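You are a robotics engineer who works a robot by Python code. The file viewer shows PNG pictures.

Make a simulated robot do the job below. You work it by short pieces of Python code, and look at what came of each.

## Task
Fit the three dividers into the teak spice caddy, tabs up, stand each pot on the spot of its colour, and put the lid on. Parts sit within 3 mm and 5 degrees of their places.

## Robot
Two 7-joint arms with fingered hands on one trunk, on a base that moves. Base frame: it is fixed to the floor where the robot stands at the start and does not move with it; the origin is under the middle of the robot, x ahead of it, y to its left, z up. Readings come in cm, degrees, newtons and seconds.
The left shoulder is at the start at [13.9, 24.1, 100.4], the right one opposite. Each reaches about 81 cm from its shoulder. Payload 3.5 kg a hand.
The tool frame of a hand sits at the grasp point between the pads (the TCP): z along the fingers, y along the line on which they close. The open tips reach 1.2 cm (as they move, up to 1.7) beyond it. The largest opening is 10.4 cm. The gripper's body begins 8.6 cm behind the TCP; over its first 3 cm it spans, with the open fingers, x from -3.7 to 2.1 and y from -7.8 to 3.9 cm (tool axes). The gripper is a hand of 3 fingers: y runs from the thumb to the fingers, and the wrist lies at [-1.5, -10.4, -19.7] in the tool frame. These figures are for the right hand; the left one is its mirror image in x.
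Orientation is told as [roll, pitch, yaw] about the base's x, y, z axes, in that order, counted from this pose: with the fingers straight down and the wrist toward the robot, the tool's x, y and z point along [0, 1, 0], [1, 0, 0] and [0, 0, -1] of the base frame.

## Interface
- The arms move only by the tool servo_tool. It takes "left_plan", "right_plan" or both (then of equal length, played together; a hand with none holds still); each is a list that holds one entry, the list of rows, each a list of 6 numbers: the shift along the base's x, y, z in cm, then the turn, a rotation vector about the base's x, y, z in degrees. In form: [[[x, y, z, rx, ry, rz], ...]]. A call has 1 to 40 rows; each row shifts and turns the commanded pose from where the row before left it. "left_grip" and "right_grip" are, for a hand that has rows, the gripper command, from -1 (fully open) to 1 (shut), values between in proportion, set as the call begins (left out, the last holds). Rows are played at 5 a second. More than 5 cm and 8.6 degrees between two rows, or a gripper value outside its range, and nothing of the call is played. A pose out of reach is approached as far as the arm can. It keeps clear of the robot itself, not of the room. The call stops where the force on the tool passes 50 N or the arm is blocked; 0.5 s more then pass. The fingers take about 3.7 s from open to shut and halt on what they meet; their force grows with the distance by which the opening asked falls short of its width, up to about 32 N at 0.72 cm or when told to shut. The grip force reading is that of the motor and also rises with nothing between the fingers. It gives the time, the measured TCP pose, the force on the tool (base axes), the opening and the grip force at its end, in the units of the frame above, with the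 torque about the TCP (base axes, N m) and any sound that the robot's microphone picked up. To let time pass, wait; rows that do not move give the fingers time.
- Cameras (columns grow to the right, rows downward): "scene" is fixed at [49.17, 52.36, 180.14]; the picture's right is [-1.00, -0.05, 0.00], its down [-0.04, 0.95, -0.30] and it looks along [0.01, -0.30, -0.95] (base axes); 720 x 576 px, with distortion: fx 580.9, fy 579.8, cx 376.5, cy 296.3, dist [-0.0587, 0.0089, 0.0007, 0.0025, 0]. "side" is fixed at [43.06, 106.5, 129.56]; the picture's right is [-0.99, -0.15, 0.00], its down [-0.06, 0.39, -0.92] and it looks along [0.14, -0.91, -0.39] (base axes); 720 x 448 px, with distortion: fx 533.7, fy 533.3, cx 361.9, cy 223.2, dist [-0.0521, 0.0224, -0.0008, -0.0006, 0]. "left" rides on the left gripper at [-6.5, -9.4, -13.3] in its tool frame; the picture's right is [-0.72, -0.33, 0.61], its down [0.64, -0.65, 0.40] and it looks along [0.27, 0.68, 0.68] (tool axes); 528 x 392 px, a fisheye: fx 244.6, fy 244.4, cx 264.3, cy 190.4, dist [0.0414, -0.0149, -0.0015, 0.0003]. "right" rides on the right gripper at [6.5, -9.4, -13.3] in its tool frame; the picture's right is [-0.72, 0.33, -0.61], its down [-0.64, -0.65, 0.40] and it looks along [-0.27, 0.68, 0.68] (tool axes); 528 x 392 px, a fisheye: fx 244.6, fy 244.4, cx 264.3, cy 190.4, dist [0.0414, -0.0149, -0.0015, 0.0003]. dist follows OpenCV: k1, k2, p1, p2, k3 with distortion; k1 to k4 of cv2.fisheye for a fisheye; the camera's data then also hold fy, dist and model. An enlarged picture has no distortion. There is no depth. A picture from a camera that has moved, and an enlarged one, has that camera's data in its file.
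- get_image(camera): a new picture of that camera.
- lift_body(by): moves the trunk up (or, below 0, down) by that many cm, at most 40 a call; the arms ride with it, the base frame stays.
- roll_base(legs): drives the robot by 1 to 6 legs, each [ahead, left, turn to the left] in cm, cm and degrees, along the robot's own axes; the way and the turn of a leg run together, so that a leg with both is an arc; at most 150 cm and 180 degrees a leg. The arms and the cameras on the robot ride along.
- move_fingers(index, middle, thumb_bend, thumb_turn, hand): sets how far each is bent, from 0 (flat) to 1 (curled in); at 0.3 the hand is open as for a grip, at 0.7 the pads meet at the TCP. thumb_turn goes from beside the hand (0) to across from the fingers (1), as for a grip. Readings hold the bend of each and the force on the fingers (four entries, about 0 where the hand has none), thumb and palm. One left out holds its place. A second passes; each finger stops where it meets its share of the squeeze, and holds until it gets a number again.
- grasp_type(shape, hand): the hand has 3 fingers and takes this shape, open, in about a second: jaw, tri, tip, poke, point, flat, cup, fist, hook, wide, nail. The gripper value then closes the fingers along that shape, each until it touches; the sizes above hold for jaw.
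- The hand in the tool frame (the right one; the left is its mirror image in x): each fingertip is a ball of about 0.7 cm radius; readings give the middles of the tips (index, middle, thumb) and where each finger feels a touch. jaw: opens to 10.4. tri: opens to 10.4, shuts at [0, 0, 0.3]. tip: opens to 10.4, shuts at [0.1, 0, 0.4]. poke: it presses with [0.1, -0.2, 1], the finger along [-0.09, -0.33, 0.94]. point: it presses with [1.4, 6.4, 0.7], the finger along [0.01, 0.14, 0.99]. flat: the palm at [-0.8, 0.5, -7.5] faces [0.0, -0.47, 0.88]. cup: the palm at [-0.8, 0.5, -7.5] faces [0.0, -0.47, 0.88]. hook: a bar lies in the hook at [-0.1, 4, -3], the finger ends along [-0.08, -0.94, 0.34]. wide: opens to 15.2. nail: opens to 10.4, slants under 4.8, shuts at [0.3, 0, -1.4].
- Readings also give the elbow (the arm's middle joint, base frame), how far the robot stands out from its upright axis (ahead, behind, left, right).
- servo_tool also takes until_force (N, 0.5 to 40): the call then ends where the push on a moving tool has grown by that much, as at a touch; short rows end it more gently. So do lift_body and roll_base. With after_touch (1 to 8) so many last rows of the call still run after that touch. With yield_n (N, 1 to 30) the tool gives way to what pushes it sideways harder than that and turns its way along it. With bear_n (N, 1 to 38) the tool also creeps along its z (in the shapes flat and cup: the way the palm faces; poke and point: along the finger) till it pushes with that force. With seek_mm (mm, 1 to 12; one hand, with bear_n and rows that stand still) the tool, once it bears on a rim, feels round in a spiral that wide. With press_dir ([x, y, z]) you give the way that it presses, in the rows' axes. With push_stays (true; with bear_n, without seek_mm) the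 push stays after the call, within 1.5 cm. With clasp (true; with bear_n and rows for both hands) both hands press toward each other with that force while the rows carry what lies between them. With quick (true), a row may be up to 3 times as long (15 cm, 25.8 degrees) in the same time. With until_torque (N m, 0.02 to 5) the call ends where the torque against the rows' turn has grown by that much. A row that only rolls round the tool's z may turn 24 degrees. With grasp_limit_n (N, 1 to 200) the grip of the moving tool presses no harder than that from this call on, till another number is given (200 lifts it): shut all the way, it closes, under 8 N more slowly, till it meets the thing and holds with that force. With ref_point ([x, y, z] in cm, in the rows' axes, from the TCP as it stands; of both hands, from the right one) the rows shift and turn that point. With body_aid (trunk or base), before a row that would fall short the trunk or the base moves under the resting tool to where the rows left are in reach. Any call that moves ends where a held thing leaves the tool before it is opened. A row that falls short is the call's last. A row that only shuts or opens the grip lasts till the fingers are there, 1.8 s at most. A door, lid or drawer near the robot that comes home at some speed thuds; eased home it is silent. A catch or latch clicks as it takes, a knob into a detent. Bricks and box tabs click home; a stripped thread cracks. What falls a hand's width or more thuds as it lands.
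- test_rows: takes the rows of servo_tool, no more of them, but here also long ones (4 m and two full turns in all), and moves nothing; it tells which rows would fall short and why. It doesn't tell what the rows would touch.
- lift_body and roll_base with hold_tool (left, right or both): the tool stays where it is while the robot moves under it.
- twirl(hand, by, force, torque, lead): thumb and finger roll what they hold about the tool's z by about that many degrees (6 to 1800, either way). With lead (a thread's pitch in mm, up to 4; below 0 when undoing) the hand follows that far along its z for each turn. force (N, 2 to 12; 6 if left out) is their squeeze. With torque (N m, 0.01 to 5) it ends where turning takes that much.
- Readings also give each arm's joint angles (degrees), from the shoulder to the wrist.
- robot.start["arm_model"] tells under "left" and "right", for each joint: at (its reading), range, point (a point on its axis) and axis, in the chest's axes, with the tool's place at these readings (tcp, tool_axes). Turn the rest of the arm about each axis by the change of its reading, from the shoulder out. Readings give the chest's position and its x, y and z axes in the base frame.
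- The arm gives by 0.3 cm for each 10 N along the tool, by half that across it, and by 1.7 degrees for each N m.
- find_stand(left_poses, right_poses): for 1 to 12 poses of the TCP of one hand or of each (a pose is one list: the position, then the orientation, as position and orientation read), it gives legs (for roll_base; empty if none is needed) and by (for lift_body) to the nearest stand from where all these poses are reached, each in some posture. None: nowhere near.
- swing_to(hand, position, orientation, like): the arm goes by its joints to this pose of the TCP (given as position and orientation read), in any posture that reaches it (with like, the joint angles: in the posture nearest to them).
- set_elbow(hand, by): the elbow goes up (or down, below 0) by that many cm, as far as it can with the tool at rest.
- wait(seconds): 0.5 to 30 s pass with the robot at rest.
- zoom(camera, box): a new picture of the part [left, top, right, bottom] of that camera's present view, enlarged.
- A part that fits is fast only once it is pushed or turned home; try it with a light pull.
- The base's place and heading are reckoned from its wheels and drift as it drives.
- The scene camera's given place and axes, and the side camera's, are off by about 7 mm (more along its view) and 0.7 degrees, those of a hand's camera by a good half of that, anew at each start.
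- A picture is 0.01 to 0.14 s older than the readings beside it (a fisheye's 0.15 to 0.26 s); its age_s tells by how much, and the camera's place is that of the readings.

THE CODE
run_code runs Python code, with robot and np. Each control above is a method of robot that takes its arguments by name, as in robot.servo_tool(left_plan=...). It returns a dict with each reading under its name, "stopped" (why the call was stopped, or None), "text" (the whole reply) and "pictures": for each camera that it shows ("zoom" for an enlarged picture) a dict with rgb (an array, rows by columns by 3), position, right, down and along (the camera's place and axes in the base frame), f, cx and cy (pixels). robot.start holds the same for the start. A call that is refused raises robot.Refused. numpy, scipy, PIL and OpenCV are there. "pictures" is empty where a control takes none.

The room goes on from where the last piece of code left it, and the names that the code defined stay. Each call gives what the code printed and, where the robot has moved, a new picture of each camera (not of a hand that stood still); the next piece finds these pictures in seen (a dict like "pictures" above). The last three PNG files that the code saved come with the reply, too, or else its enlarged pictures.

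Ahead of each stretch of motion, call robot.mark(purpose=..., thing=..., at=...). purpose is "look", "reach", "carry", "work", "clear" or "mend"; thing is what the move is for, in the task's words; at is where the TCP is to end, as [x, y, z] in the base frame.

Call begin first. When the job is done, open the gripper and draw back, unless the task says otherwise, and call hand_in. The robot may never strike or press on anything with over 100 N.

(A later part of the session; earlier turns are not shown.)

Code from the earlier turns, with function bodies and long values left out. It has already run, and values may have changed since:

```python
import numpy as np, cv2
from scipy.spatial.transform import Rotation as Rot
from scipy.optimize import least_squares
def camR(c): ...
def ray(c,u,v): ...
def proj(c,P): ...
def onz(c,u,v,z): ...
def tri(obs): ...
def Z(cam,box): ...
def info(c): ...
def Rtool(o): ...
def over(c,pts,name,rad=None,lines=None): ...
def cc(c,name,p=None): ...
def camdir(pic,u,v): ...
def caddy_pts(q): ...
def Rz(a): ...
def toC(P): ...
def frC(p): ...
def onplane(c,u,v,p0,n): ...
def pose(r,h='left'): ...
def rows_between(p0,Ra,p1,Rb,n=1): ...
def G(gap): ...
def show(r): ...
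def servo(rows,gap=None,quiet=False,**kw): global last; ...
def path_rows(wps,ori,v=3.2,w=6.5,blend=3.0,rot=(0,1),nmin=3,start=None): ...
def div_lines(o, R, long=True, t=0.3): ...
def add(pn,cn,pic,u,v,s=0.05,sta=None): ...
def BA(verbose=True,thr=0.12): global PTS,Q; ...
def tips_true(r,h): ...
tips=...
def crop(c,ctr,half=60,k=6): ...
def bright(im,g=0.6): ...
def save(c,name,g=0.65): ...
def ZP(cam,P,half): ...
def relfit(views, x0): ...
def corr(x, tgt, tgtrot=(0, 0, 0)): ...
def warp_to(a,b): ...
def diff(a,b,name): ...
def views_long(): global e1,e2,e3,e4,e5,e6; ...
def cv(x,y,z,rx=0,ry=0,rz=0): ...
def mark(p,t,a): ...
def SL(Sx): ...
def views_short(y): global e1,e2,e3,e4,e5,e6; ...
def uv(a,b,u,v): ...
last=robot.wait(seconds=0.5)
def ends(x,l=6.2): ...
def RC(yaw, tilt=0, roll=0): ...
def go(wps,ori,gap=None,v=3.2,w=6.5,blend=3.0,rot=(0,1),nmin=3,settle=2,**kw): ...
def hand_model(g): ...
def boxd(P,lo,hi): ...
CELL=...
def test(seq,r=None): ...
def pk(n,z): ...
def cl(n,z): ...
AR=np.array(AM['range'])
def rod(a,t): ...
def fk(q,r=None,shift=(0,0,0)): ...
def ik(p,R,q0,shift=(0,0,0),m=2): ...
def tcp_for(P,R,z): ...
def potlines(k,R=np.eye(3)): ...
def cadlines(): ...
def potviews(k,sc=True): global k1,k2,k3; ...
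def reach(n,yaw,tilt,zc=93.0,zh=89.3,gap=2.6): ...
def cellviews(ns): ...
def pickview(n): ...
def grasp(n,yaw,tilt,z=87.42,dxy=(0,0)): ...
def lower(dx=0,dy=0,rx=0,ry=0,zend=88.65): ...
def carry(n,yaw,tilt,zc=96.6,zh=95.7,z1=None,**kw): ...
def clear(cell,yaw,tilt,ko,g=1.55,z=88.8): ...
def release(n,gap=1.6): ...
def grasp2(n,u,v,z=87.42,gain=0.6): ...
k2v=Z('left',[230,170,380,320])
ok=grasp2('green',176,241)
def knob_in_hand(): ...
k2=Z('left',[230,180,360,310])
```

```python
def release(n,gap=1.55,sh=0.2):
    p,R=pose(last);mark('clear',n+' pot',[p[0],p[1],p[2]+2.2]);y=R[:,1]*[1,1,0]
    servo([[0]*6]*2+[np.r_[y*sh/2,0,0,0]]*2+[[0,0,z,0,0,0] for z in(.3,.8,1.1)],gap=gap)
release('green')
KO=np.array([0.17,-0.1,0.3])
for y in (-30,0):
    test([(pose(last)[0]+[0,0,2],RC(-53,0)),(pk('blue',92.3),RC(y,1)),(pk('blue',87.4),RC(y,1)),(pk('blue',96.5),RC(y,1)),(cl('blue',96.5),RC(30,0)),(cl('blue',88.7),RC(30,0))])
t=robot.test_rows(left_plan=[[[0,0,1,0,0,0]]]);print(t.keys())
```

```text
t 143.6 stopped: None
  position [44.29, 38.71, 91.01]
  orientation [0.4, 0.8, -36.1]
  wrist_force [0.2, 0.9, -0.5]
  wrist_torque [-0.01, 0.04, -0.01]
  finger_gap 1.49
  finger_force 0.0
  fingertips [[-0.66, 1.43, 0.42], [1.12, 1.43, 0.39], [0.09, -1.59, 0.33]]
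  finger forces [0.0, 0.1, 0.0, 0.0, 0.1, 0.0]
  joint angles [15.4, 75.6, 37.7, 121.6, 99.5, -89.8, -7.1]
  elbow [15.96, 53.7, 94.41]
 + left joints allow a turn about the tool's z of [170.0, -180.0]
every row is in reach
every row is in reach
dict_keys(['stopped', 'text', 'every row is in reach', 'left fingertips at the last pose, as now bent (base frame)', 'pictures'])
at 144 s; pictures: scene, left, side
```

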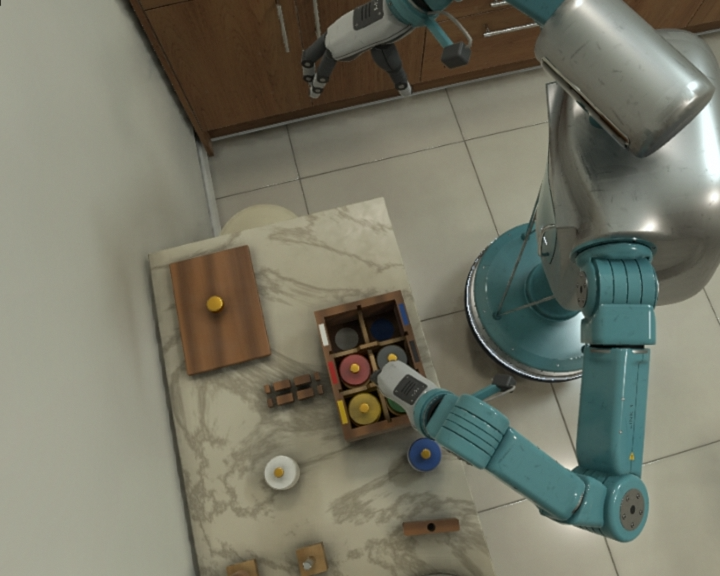

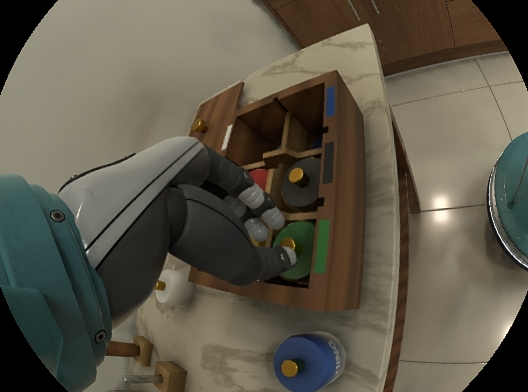

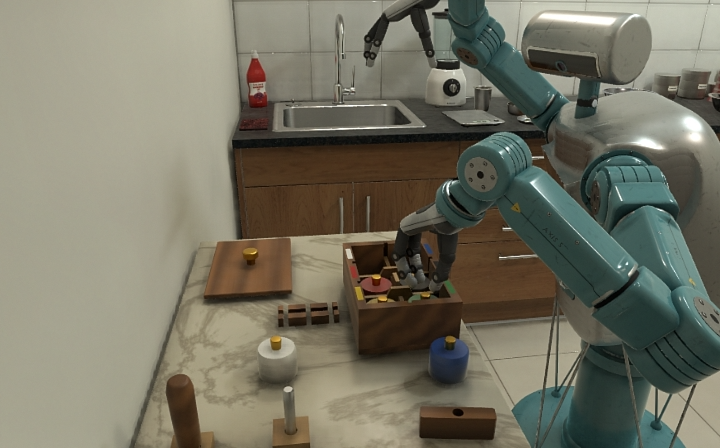

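```python
reach('blue',-10,1);pickview('blue');cellviews(['black','red','yellow','green'])
k1=ZP('side',PTS['kblue'],60);over(cc(k1,'side'),tips(last,'left'),'a.png',.7,potlines(PTS['kblue']))
k2v=Z('left',[230,170,380,320])
```

```text
t 146.4 stopped: None
  position [40.38, 47.16, 89.23]
  orientation [-0.5, 1.2, 6.4]
  wrist_force [0.2, -0.3, 0.8]
  wrist_torque [-0.02, 0.0, 0.02]
  finger_gap 2.41
  finger_force 0.1
  fingertips [[-0.62, 2.03, 0.37], [1.07, 2.03, 0.4], [-0.02, -1.93, 0.36]]
  finger forces [0.0, 0.0, 0.0, 0.1, 0.0, 0.0]
  joint angles [0.7, 62.6, 61.0, 129.1, 76.5, -103.1, 19.4]
  elbow [11.21, 51.79, 88.79]
 + left_mean force [-0.67, 0.12, -0.04]
 + right_mean force [0.29, 0.27, -0.13]
 + left joints allow a turn about the tool's z of [190.0, -50.0]
target [40.58 47.31 89.3 ]
at 146 s; pictures: scene, left, side, b.png, c.png, a.png
```

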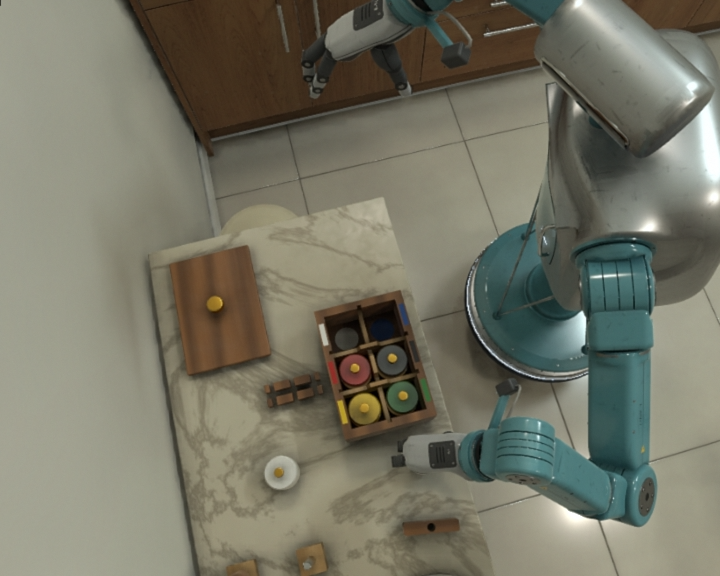

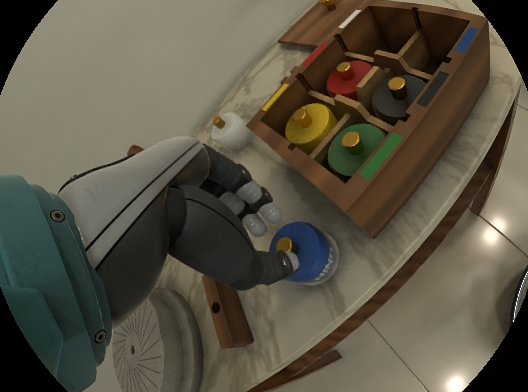

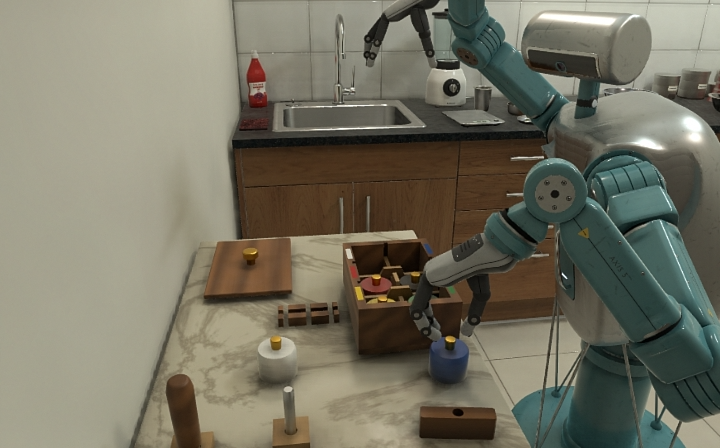

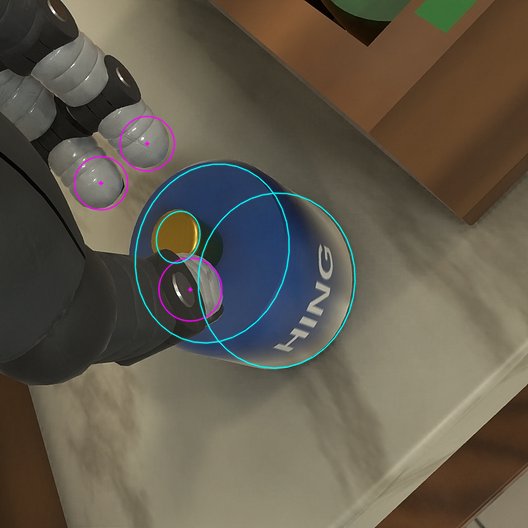

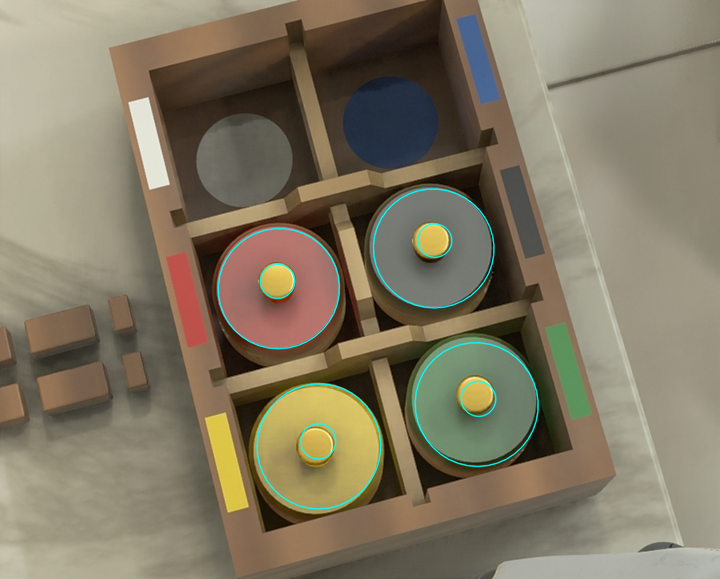

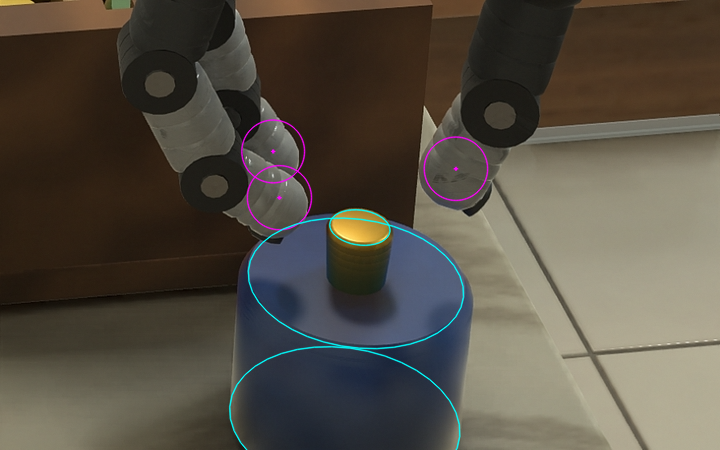

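```python
ok=grasp2('blue',174,235);print(ok,knob_in_hand())
def ik2(p,R,q0):
    def f(q):
        a,B,P=fk(q);return np.r_[a-p,np.degrees(Rot.from_matrix(B@R.T).as_rotvec())*.3,(q-q0)*.01]
    s=least_squares(f,np.clip(q0,AR[:,0]+1.1,AR[:,1]-1.1),bounds=(AR[:,0]+1,AR[:,1]-1));return s.x,np.linalg.norm(s.fun[:6])
q=np.array(last['left_joint angles'])
for P,y in [(pk('blue',92),-10),(pk('blue',96),-5),((pk('blue',96)+cl('blue',96))/2,10),(cl('blue',96),30),(cl('blue',88.7),30),(cl('blue',93),30),((pk('white',93)+cl('blue',93))/2,30),(pk('white',87.4),30),(cl('white',96),70),(cl('white',88.7),70)]:
    q,e=ik2(P,RC(y,0),q);E=fk(q)[2][3];print(q,round(e,2),E,toC(E))
```

```text
knob by hand camera [40.54 47.54 87.66] model [40.46 47.46 87.66]
[ 0.15  0.11 -1.81]
t 149.7 stopped: None
  position [40.71, 47.18, 87.36]
  orientation [-0.5, 1.2, 6.4]
  wrist_force [0.5, -0.7, 0.6]
  wrist_torque [0.0, -0.02, -0.04]
  finger_gap 0.53
  finger_force 5.7
  fingertips [[-0.36, 0.66, 0.31], [1.09, 0.77, 0.38], [-0.04, -1.36, 0.3]]
  finger forces [3.1, 3.8, 0.0, 0.1, 5.2, 0.0]
  joint angles [-0.4, 60.1, 59.5, 130.0, 74.1, -101.3, 18.3]
  elbow [10.88, 51.39, 87.74]
 + left_mean force [0.09, -0.13, 1.39]
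 + left_touch [[-0.23, 0.35, 0.37], [0.77, 0.52, 0.53], [0.2, -0.86, 0.27]]
 + right_mean force [-0.05, -0.02, 0.01]
 + left joints allow a turn about the tool's z of [190.0, -60.0]
True [ 0.45 -0.27  0.3 ]
[   2.73   65.94   63.3   127.86   79.1  -105.24   20.7 ] 0.0 [12.34 52.62 90.5 ] [-29.65  28.65  90.5 ]
[   4.73   73.2    65.05  125.44   81.7  -108.59   28.19] 0.01 [13.56 53.66 94.08] [-28.18  29.29  94.08]
[  -4.17   96.24   59.68  136.03   83.76 -101.04   72.34] 0.03 [ 17.63  53.74 105.08] [-24.27  28.2  105.08]
[-15.17 130.38  62.13 129.42  93.31 -99.42 114.66] 0.03 [ 27.33  45.36 117.28] [-17.39  17.38 117.28]
[-23.34 130.12  56.87 136.15  83.18 -94.51 124.07] 0.01 [ 29.62  45.54 114.92] [-15.14  16.89 114.92]
[-18.53 129.96  60.39 132.66  89.45 -97.52 118.62] 0.01 [ 28.24  45.54 116.28] [-16.47  17.29 116.28]
[-19.59 117.23  52.44 114.28  75.94 -90.6   90.67] 0.02 [ 25.34  49.8  111.57] [-18.02  22.21 111.57]
[-31.78 116.99  48.47  86.81  71.9  -70.47  71.34] 0.02 [ 27.37  49.93 108.66] [-16.04  21.75 108.66]
[ -23.21  146.     55.78  101.6   102.15 -108.55  137.23] 0.04 [ 33.06  38.92 118.63] [-13.76   9.57 118.63]
[ -30.02  145.25   52.74  107.36   97.57 -101.84  144.95] 0.01 [ 34.98  39.34 115.99] [-11.8    9.41 115.99]
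at 150 s; pictures: scene, left, side
```

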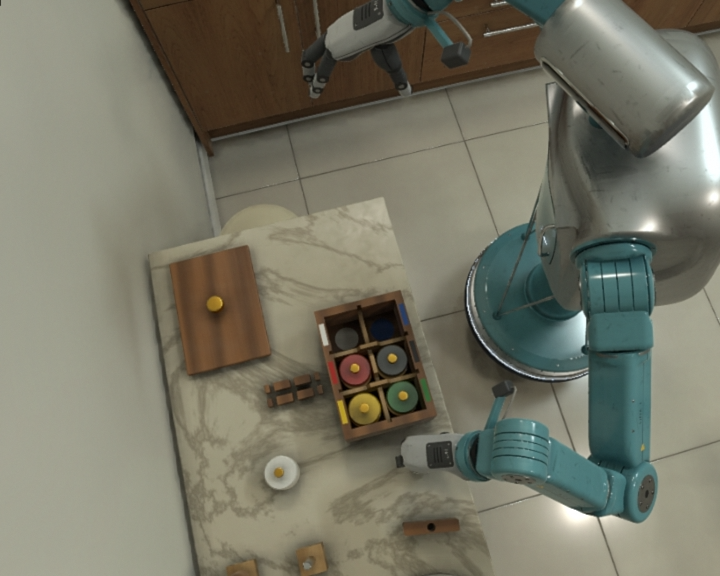

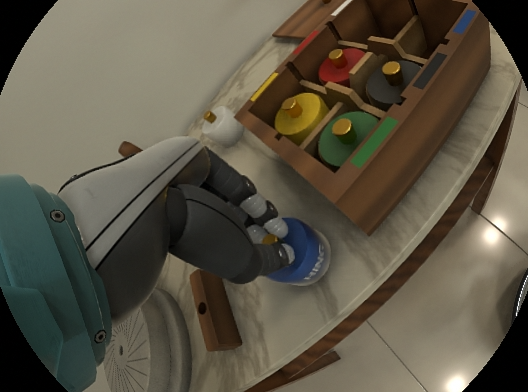

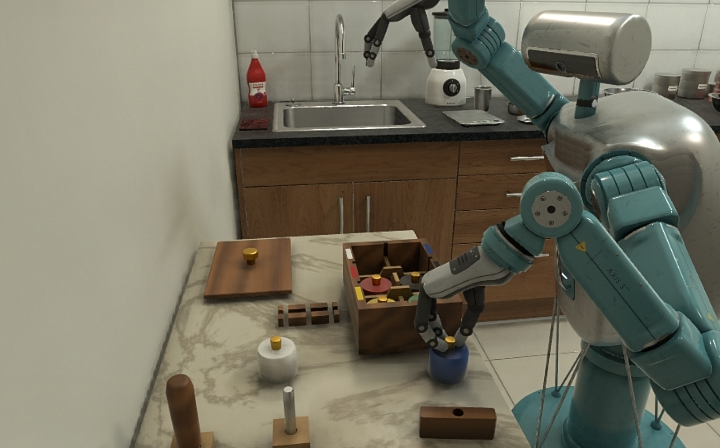

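```python
KO=np.array([0.38,-0.18,0.3]);carry('blue',30,1,zc=96.8)
```

```text
t 153.2 stopped: None
  position [48.34, 26.82, 95.53]
  orientation [-0.1, 0.8, 47.0]
  wrist_force [0.3, -0.9, -0.7]
  wrist_torque [0.0, -0.02, 0.01]
  finger_gap 0.64
  finger_force 7.0
  fingertips [[-0.57, 0.63, 0.35], [1.1, 0.91, 0.41], [-0.04, -1.36, 0.3]]
  finger forces [3.2, 4.9, 0.0, 0.0, 7.2, 0.1]
  joint angles [-11.5, 132.5, 55.9, 128.4, 94.3, -94.6, 114.3]
  elbow [26.72, 44.85, 118.32]
 + left_mean force [0.01, -0.02, -0.98]
 + left_touch [[-0.2, 0.28, 0.31], [0.78, 0.51, 0.4], [0.21, -0.87, 0.28]]
 + right_mean force [-0.36, -0.57, 0.16]
 + left joints allow a turn about the tool's z of [230.0, -60.0]
target [48.2  26.63 95.7 ]
at 153 s; pictures: scene, left, side, a.png, b.png, c.png
```

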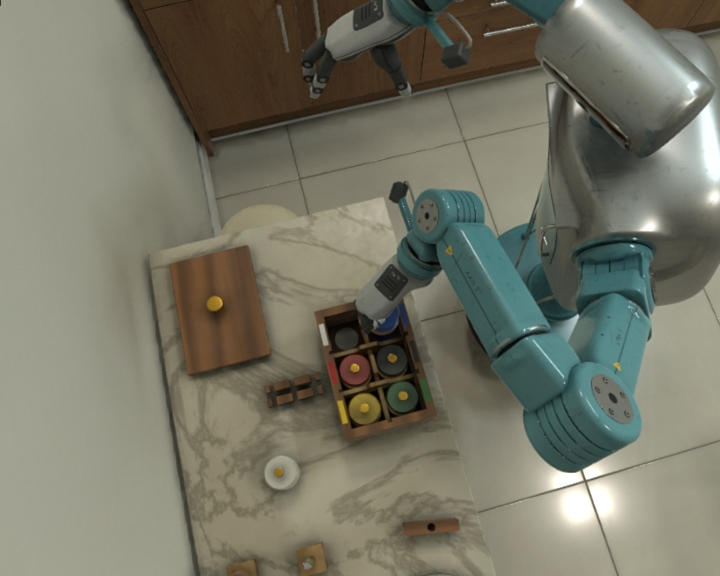

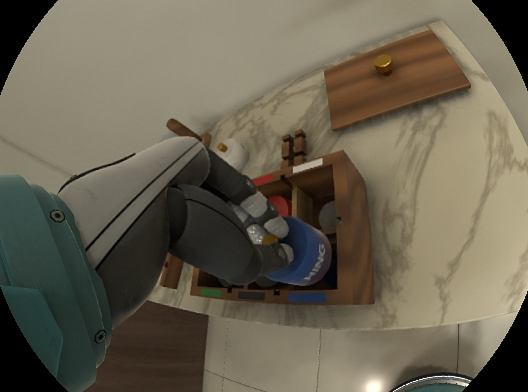

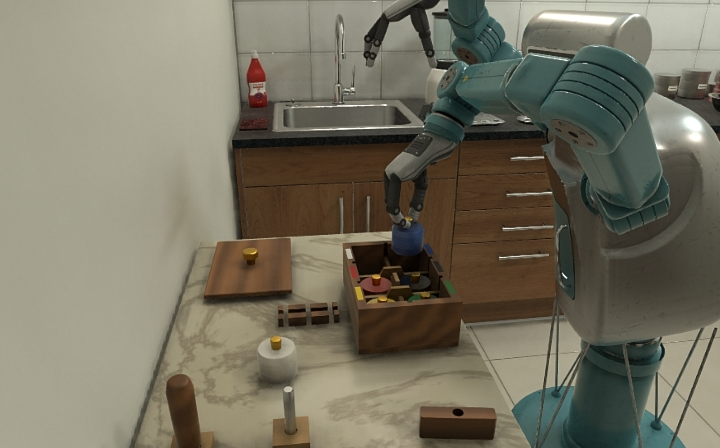

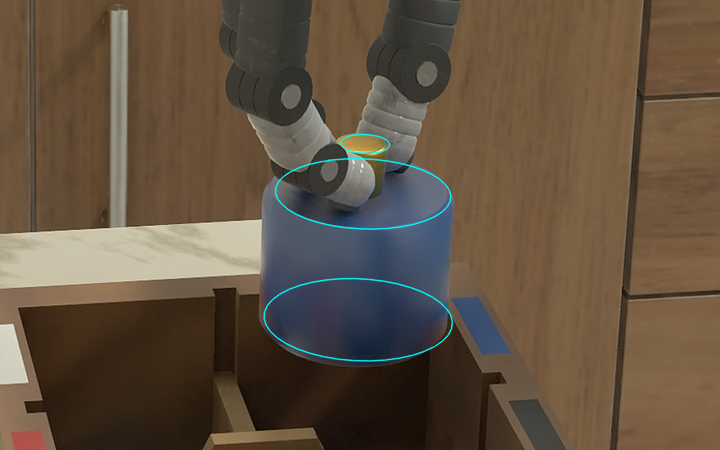

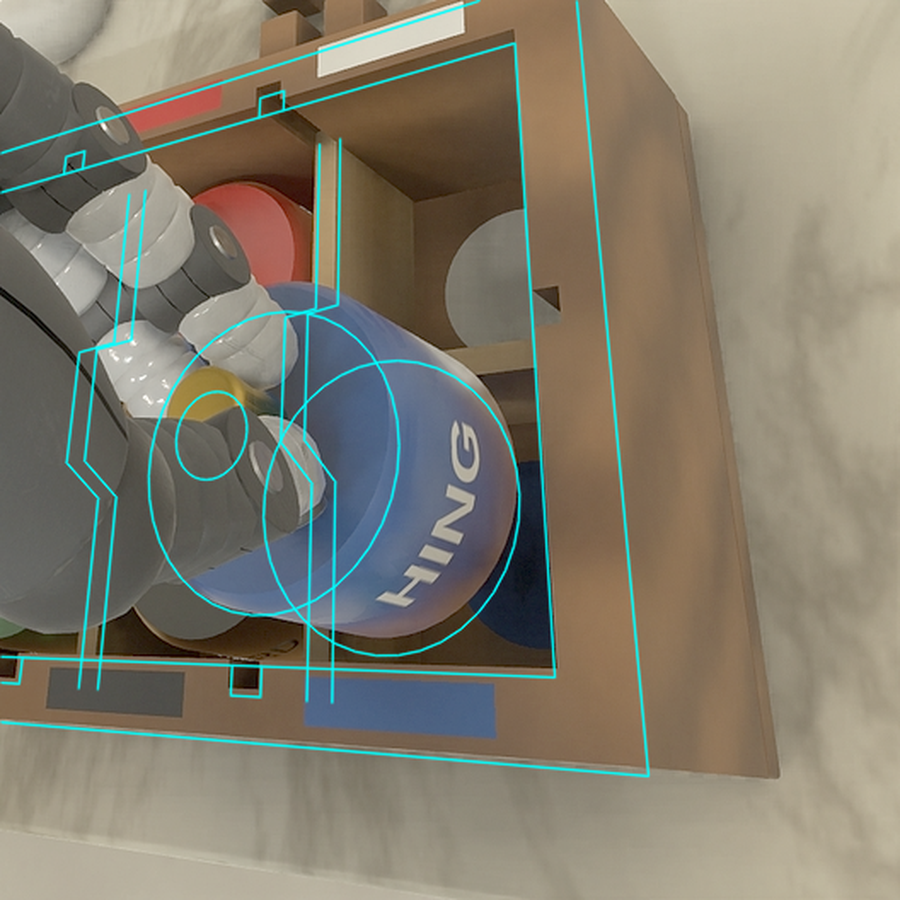

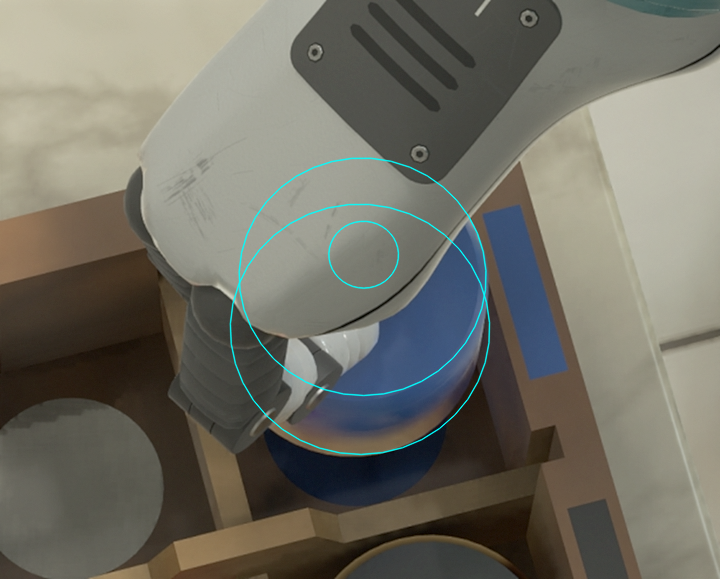

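```python
lower(-0.08,0.0,0,0,zend=88.7)
potviews(cl('blue',88.92))
```

```text
t 157.8 stopped: stopped in row 19 (left hand): the force on the tool changed by as much as was asked; the commanded pose now lies on the row's line, as far along as the tool got
  position [48.04, 26.76, 88.68]
  orientation [-0.1, 0.9, 46.9]
  wrist_force [-0.4, -0.1, -0.1]
  wrist_torque [-0.01, -0.01, -0.02]
  finger_gap 0.41
  finger_force 8.0
  fingertips [[-0.58, 0.51, 0.26], [1.2, 0.85, 0.33], [0.15, -1.35, 0.33]]
  finger forces [2.4, 5.4, 0.0, 0.1, 7.5, 0.0]
  joint angles [-18.8, 132.5, 51.1, 134.8, 84.9, -89.6, 123.6]
  elbow [29.08, 44.74, 116.69]
 + left_touch [[-0.12, 0.16, 0.33], [0.9, 0.49, 0.33], [0.19, -0.9, 0.36]]
 + left joints allow a turn about the tool's z of [270.0, -60.0]
 + stopped in row 19 (left hand) the force on the tool changed by as much as was asked; the commanded pose now lies on the row's line, as far along as the tool got
[-2.91 -6.39 88.68]
at 158 s; pictures: scene, left, side, a.png, b.png, c.png
```

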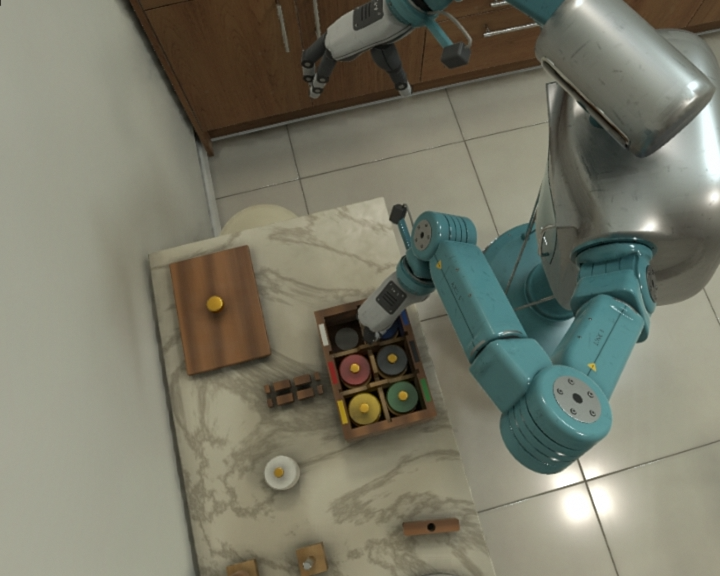

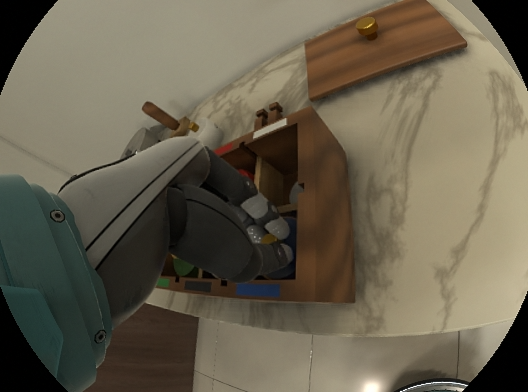

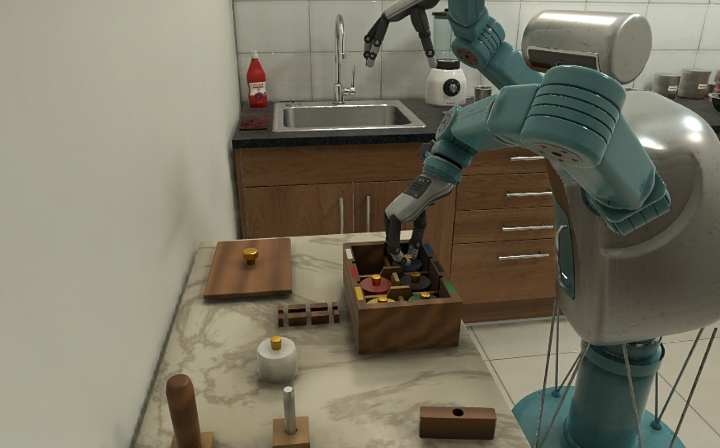

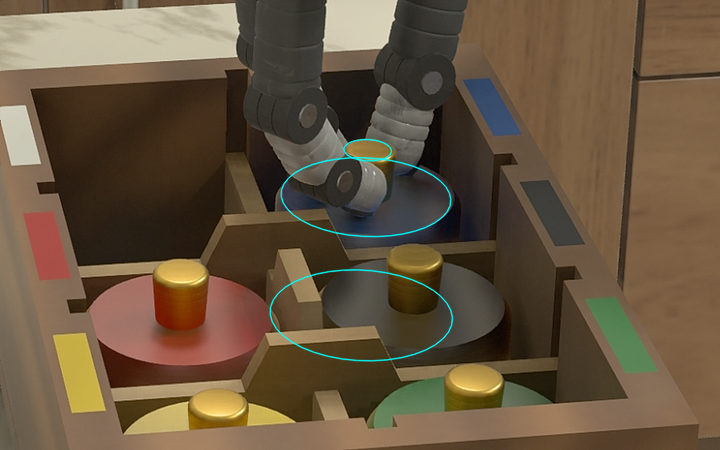

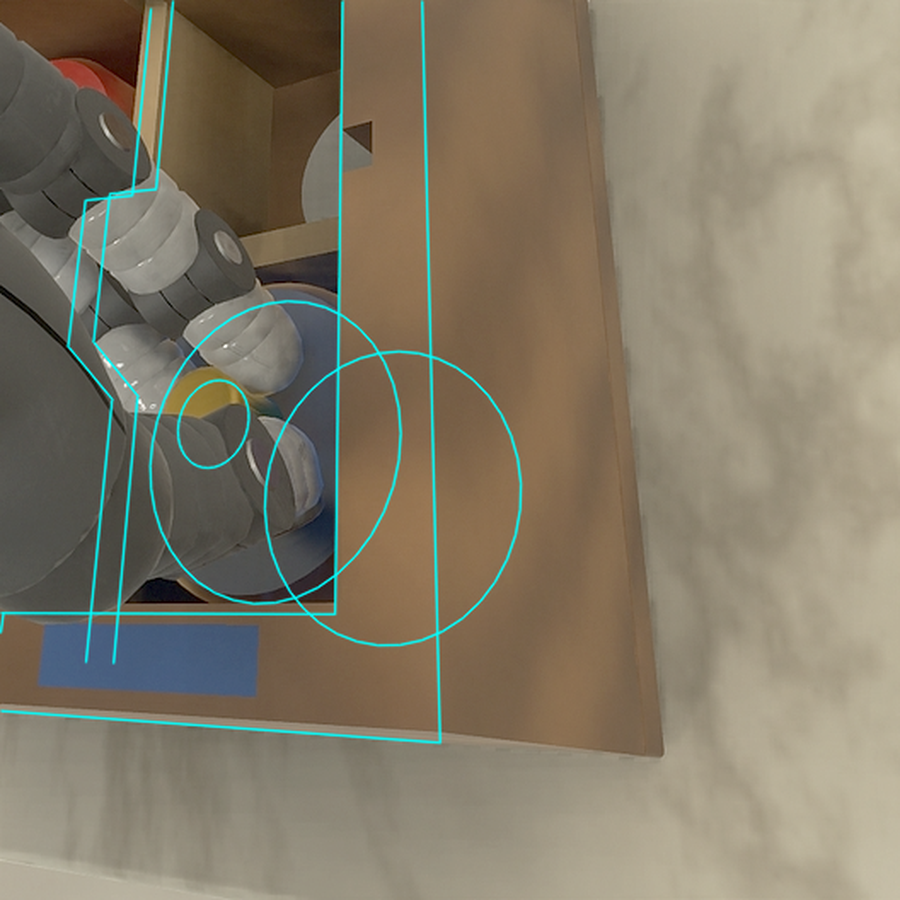

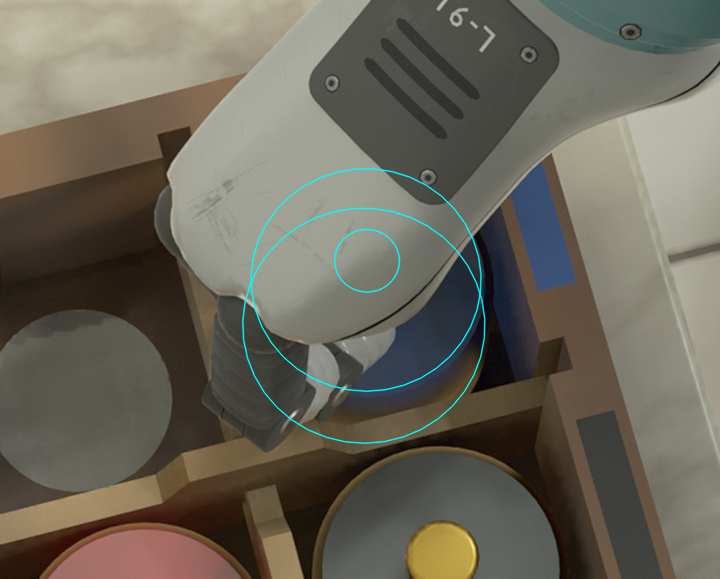

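```python
release('blue',sh=0.15)
KO=np.array([0.12,-0.1,0.3])
for y in (66,72):
    test([(pose(last)[0]+[0,0,2],RC(30,0)),(pk('white',92.3),RC(30,2)),(pk('white',87.4),RC(30,2)),(pk('white',96.5),RC(30,2)),(cl('white',96.6),RC(y,2)),(cl('white',88.7),RC(y,2))])
reach('white',30,2);pickview('white');cellviews(['black','red','yellow','green','blue'])
k1=ZP('side',PTS['kwhite'],60);over(cc(k1,'side'),tips(last,'left'),'a.png',.7,potlines(PTS['kwhite']))
k2v=Z('left',[230,170,380,320])
```

```text
t 160.4 stopped: None
  position [48.23, 26.57, 90.84]
  orientation [-0.2, 0.7, 46.9]
  wrist_force [0.1, 1.2, 0.6]
  wrist_torque [-0.02, 0.0, 0.02]
  finger_gap 1.59
  finger_force 0.2
  fingertips [[-0.57, 1.41, 0.48], [1.09, 1.45, 0.31], [0.03, -1.6, 0.26]]
  finger forces [0.1, 0.1, 0.0, 0.0, 0.0, 0.0]
  joint angles [-16.0, 132.5, 52.4, 133.0, 88.3, -90.9, 120.5]
  elbow [28.03, 44.67, 117.31]
 + left joints allow a turn about the tool's z of [270.0, -60.0]
every row is in reach
every row is in reach
t 163.7 stopped: None
  position [63.08, 51.34, 89.43]
  orientation [0.2, 1.8, 46.8]
  wrist_force [0.5, -1.1, 0.4]
  wrist_torque [0.0, 0.02, -0.03]
  finger_gap 2.36
  finger_force 0.1
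  fingertips [[-0.63, 2.04, 0.48], [1.11, 2.0, 0.39], [-0.06, -2.14, 0.32]]
  finger forces [0.0, 0.1, 0.0, 0.0, 0.0, 0.0]
  joint angles [-26.5, 120.6, 42.3, 82.5, 79.4, -69.4, 67.3]
  elbow [27.59, 48.93, 110.71]
 + left_mean force [0.06, -0.22, 0.18]
 + right_mean force [-0.55, -0.14, -0.09]
 + left joints allow a turn about the tool's z of [90.0, -70.0]
target [63.21 51.06 89.3 ]
at 164 s; pictures: scene, left, side, b.png, c.png, a.png
```

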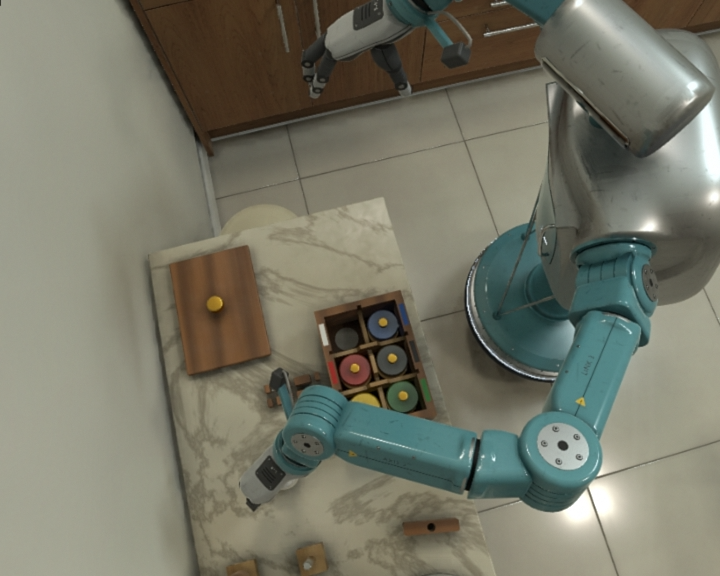

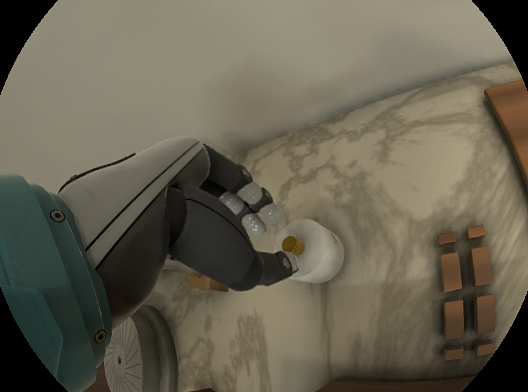

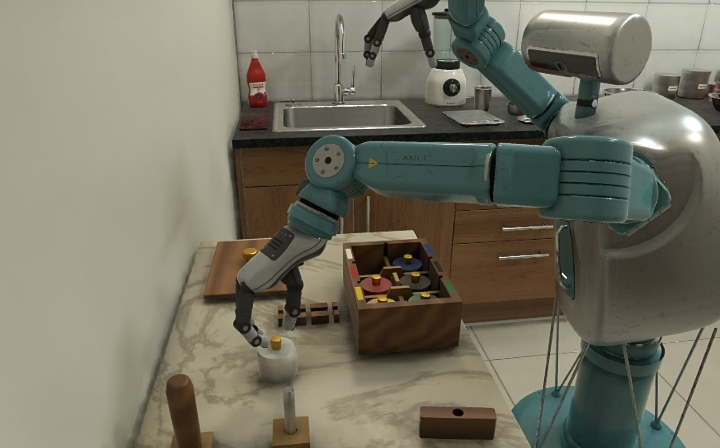

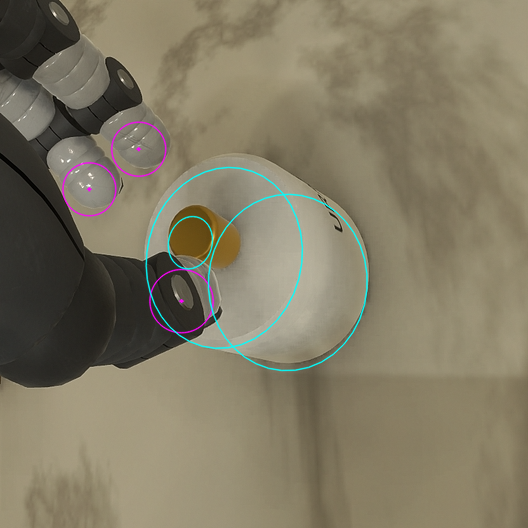

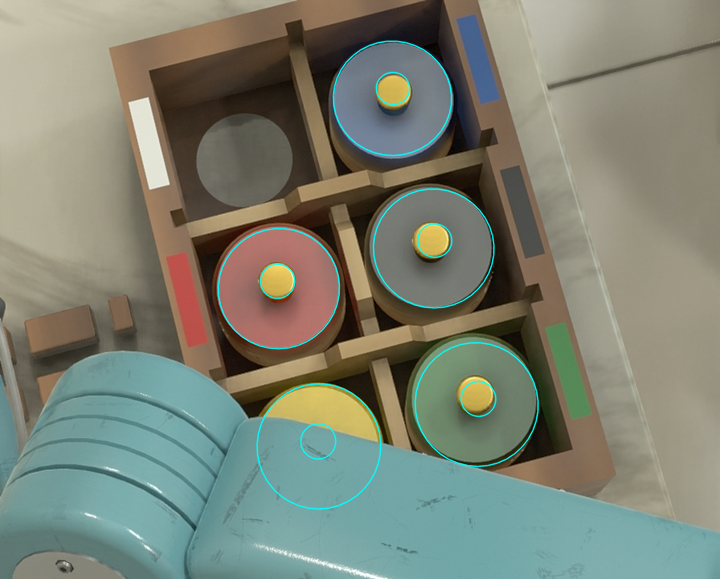

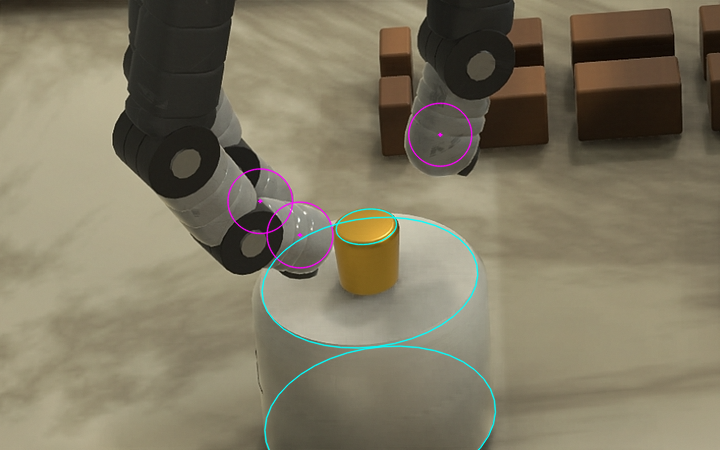

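```python
ok=grasp2('white',188,233,z=87.45,gain=0.8);ko=knob_in_hand();print(ok,ko)
print([(y,clear(CELL['white'],y,2,ko)) for y in range(60,85,4)])
```

```text
knob by hand camera [63.26 51.17 87.66] model [63.05 51.06 87.65]
[ 0.19 -0.18 -1.98]
t 167.2 stopped: None
  position [63.52, 51.06, 87.49]
  orientation [0.1, 1.8, 46.9]
  wrist_force [0.0, 0.6, 1.7]
  wrist_torque [0.06, -0.06, 0.0]
  finger_gap 1.55
  finger_force 5.6
  fingertips [[-0.59, 2.02, 0.41], [1.13, 0.81, 0.23], [0.02, -1.5, 0.27]]
  finger forces [3.3, 1.0, 0.0, 0.0, 4.0, 0.0]
  joint angles [-28.6, 120.8, 41.6, 83.2, 78.2, -67.1, 69.6]
  elbow [27.79, 49.06, 110.38]
 + left_mean force [-0.02, 0.26, 1.36]
 + left_touch [[-0.18, 2.12, 1.05], [0.63, 0.2, 0.28], [0.01, -1.0, 0.21]]
 + right_mean force [0.04, 0.13, 0.1]
 + left joints allow a turn about the tool's z of [90.0, -70.0]
True [-0.64  0.19  0.3 ]
[(60, (0.22, 0.26)), (64, (0.16, 0.16)), (68, (0.09, 0.05)), (72, (0.05, -0.05)), (76, (-0.01, -0.12)), (80, (-0.07, -0.12)), (84, (-0.13, -0.05))]
at 167 s; pictures: scene, left, side
```

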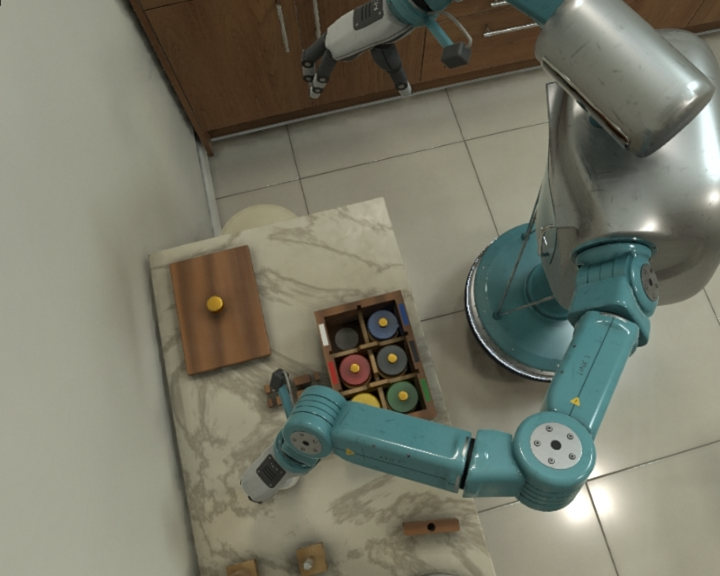

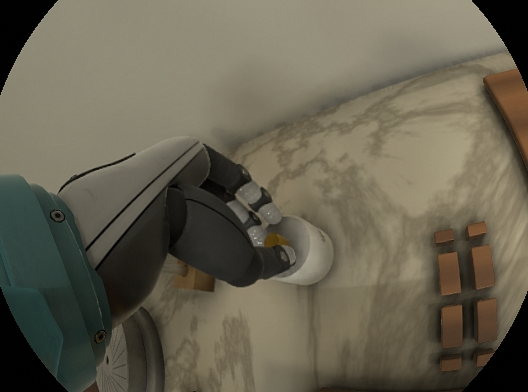

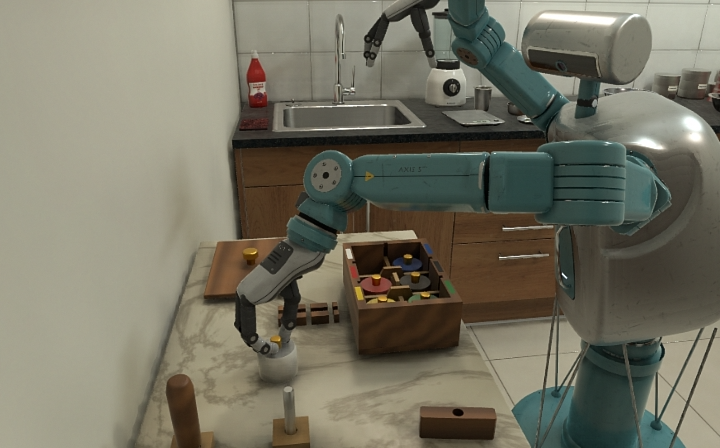

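```python
mark('mend','white pot',[63.5,51.06,87.65])
servo([[0,0,0.15,0,0,0]]+[[0]*6]*5,gap=0,grasp_limit_n=8)
ko=knob_in_hand();print(ko)
print([(y,clear(CELL['white'],y,2,ko)) for y in range(60,85,4)])
k1=ZP('side',PTS['kwhite']-[0,0,1.5],60);over(cc(k1,'side'),tips(last,'left'),'a.png',.7,potlines(PTS['kwhite']))
k2=Z('left',[230,180,360,310]);save(k2,'c.png',.9)
```

```text
t 168.9 stopped: None
  position [63.41, 51.05, 87.56]
  orientation [0.1, 1.9, 46.9]
  wrist_force [0.8, -0.3, 0.0]
  wrist_torque [0.01, -0.03, -0.02]
  finger_gap 1.04
  finger_force 4.5
  fingertips [[-0.63, 1.67, 0.28], [1.1, 0.45, 0.27], [0.0, -1.1, 0.29]]
  finger forces [1.1, 0.2, 0.0, 0.0, 1.3, 0.0]
  joint angles [-28.5, 120.8, 41.6, 83.1, 78.5, -67.3, 69.4]
  elbow [28.22, 49.1, 109.96]
 + left_mean force [0.03, -0.02, -0.22]
 + left_touch [[-0.54, 1.01, 0.26], None, [-0.18, -0.42, 0.07]]
 + right_mean force [0.09, 0.07, 0.05]
 + left joints allow a turn about the tool's z of [90.0, -70.0]
[-0.33  0.28  0.3 ]
[(60, (0.03, 0.54)), (64, (0.03, 0.47)), (68, (-0.01, 0.33)), (72, (-0.09, 0.22)), (76, (-0.14, 0.13)), (80, (-0.19, 0.08)), (84, (-0.23, 0.07))]
at 169 s; pictures: scene, left, side, a.png, c.png
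```

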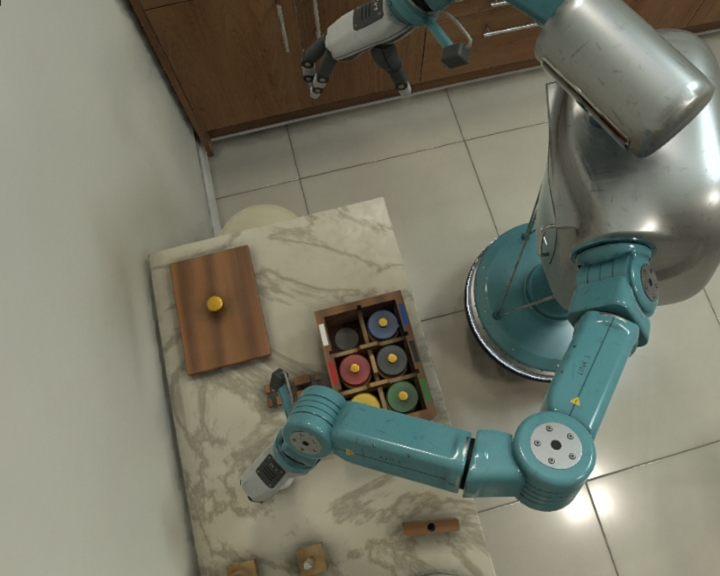

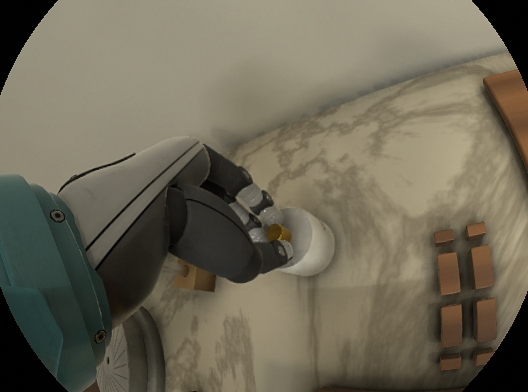

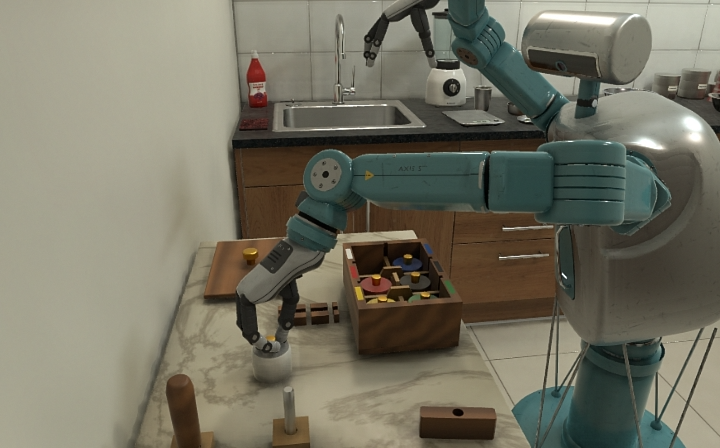

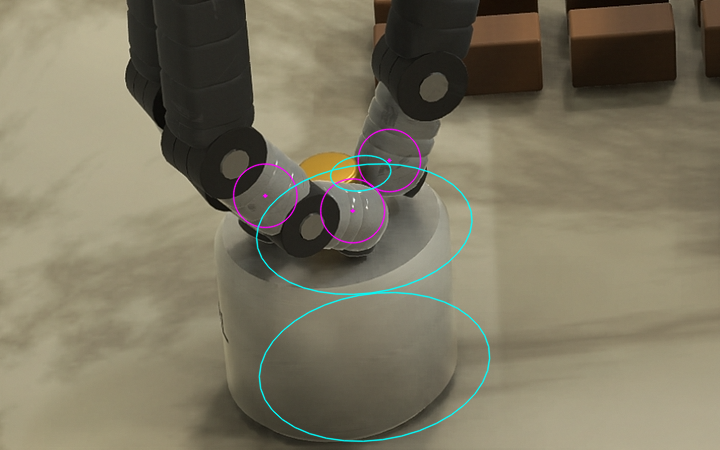

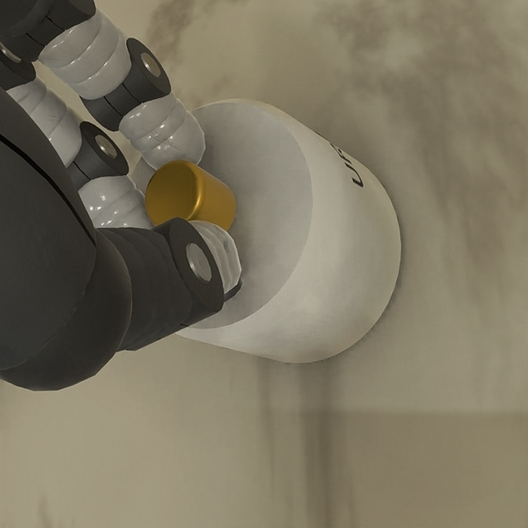

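```python
last=robot.wait(seconds=0.8);show(last);print(knob_in_hand())
k2=Z('left',[230,180,360,310]);save(k2,'c.png',.9)
```

```text
t 169.7 stopped: None
  position [63.41, 51.05, 87.54]
  orientation [0.2, 1.9, 46.9]
  wrist_force [-0.8, -0.5, -0.1]
  wrist_torque [-0.01, -0.02, 0.01]
  finger_gap 1.0
  finger_force 4.9
  fingertips [[-0.63, 1.67, 0.28], [1.17, 0.17, 0.3], [0.04, -1.01, 0.17]]
  finger forces [1.4, 0.1, 0.1, 0.0, 1.3, 0.0]
  joint angles [-28.5, 120.8, 41.6, 83.1, 78.5, -67.2, 69.4]
  elbow [28.22, 49.1, 109.96]
 + left_mean force [-0.2, -0.01, -0.86]
 + left_touch [[-0.47, 1.03, 0.27], None, [-0.17, -0.41, 0.17]]
 + right_mean force [0.05, -0.1, 0.25]
[-0.23  0.35  0.3 ]
at 170 s; pictures: scene, side, c.png
```

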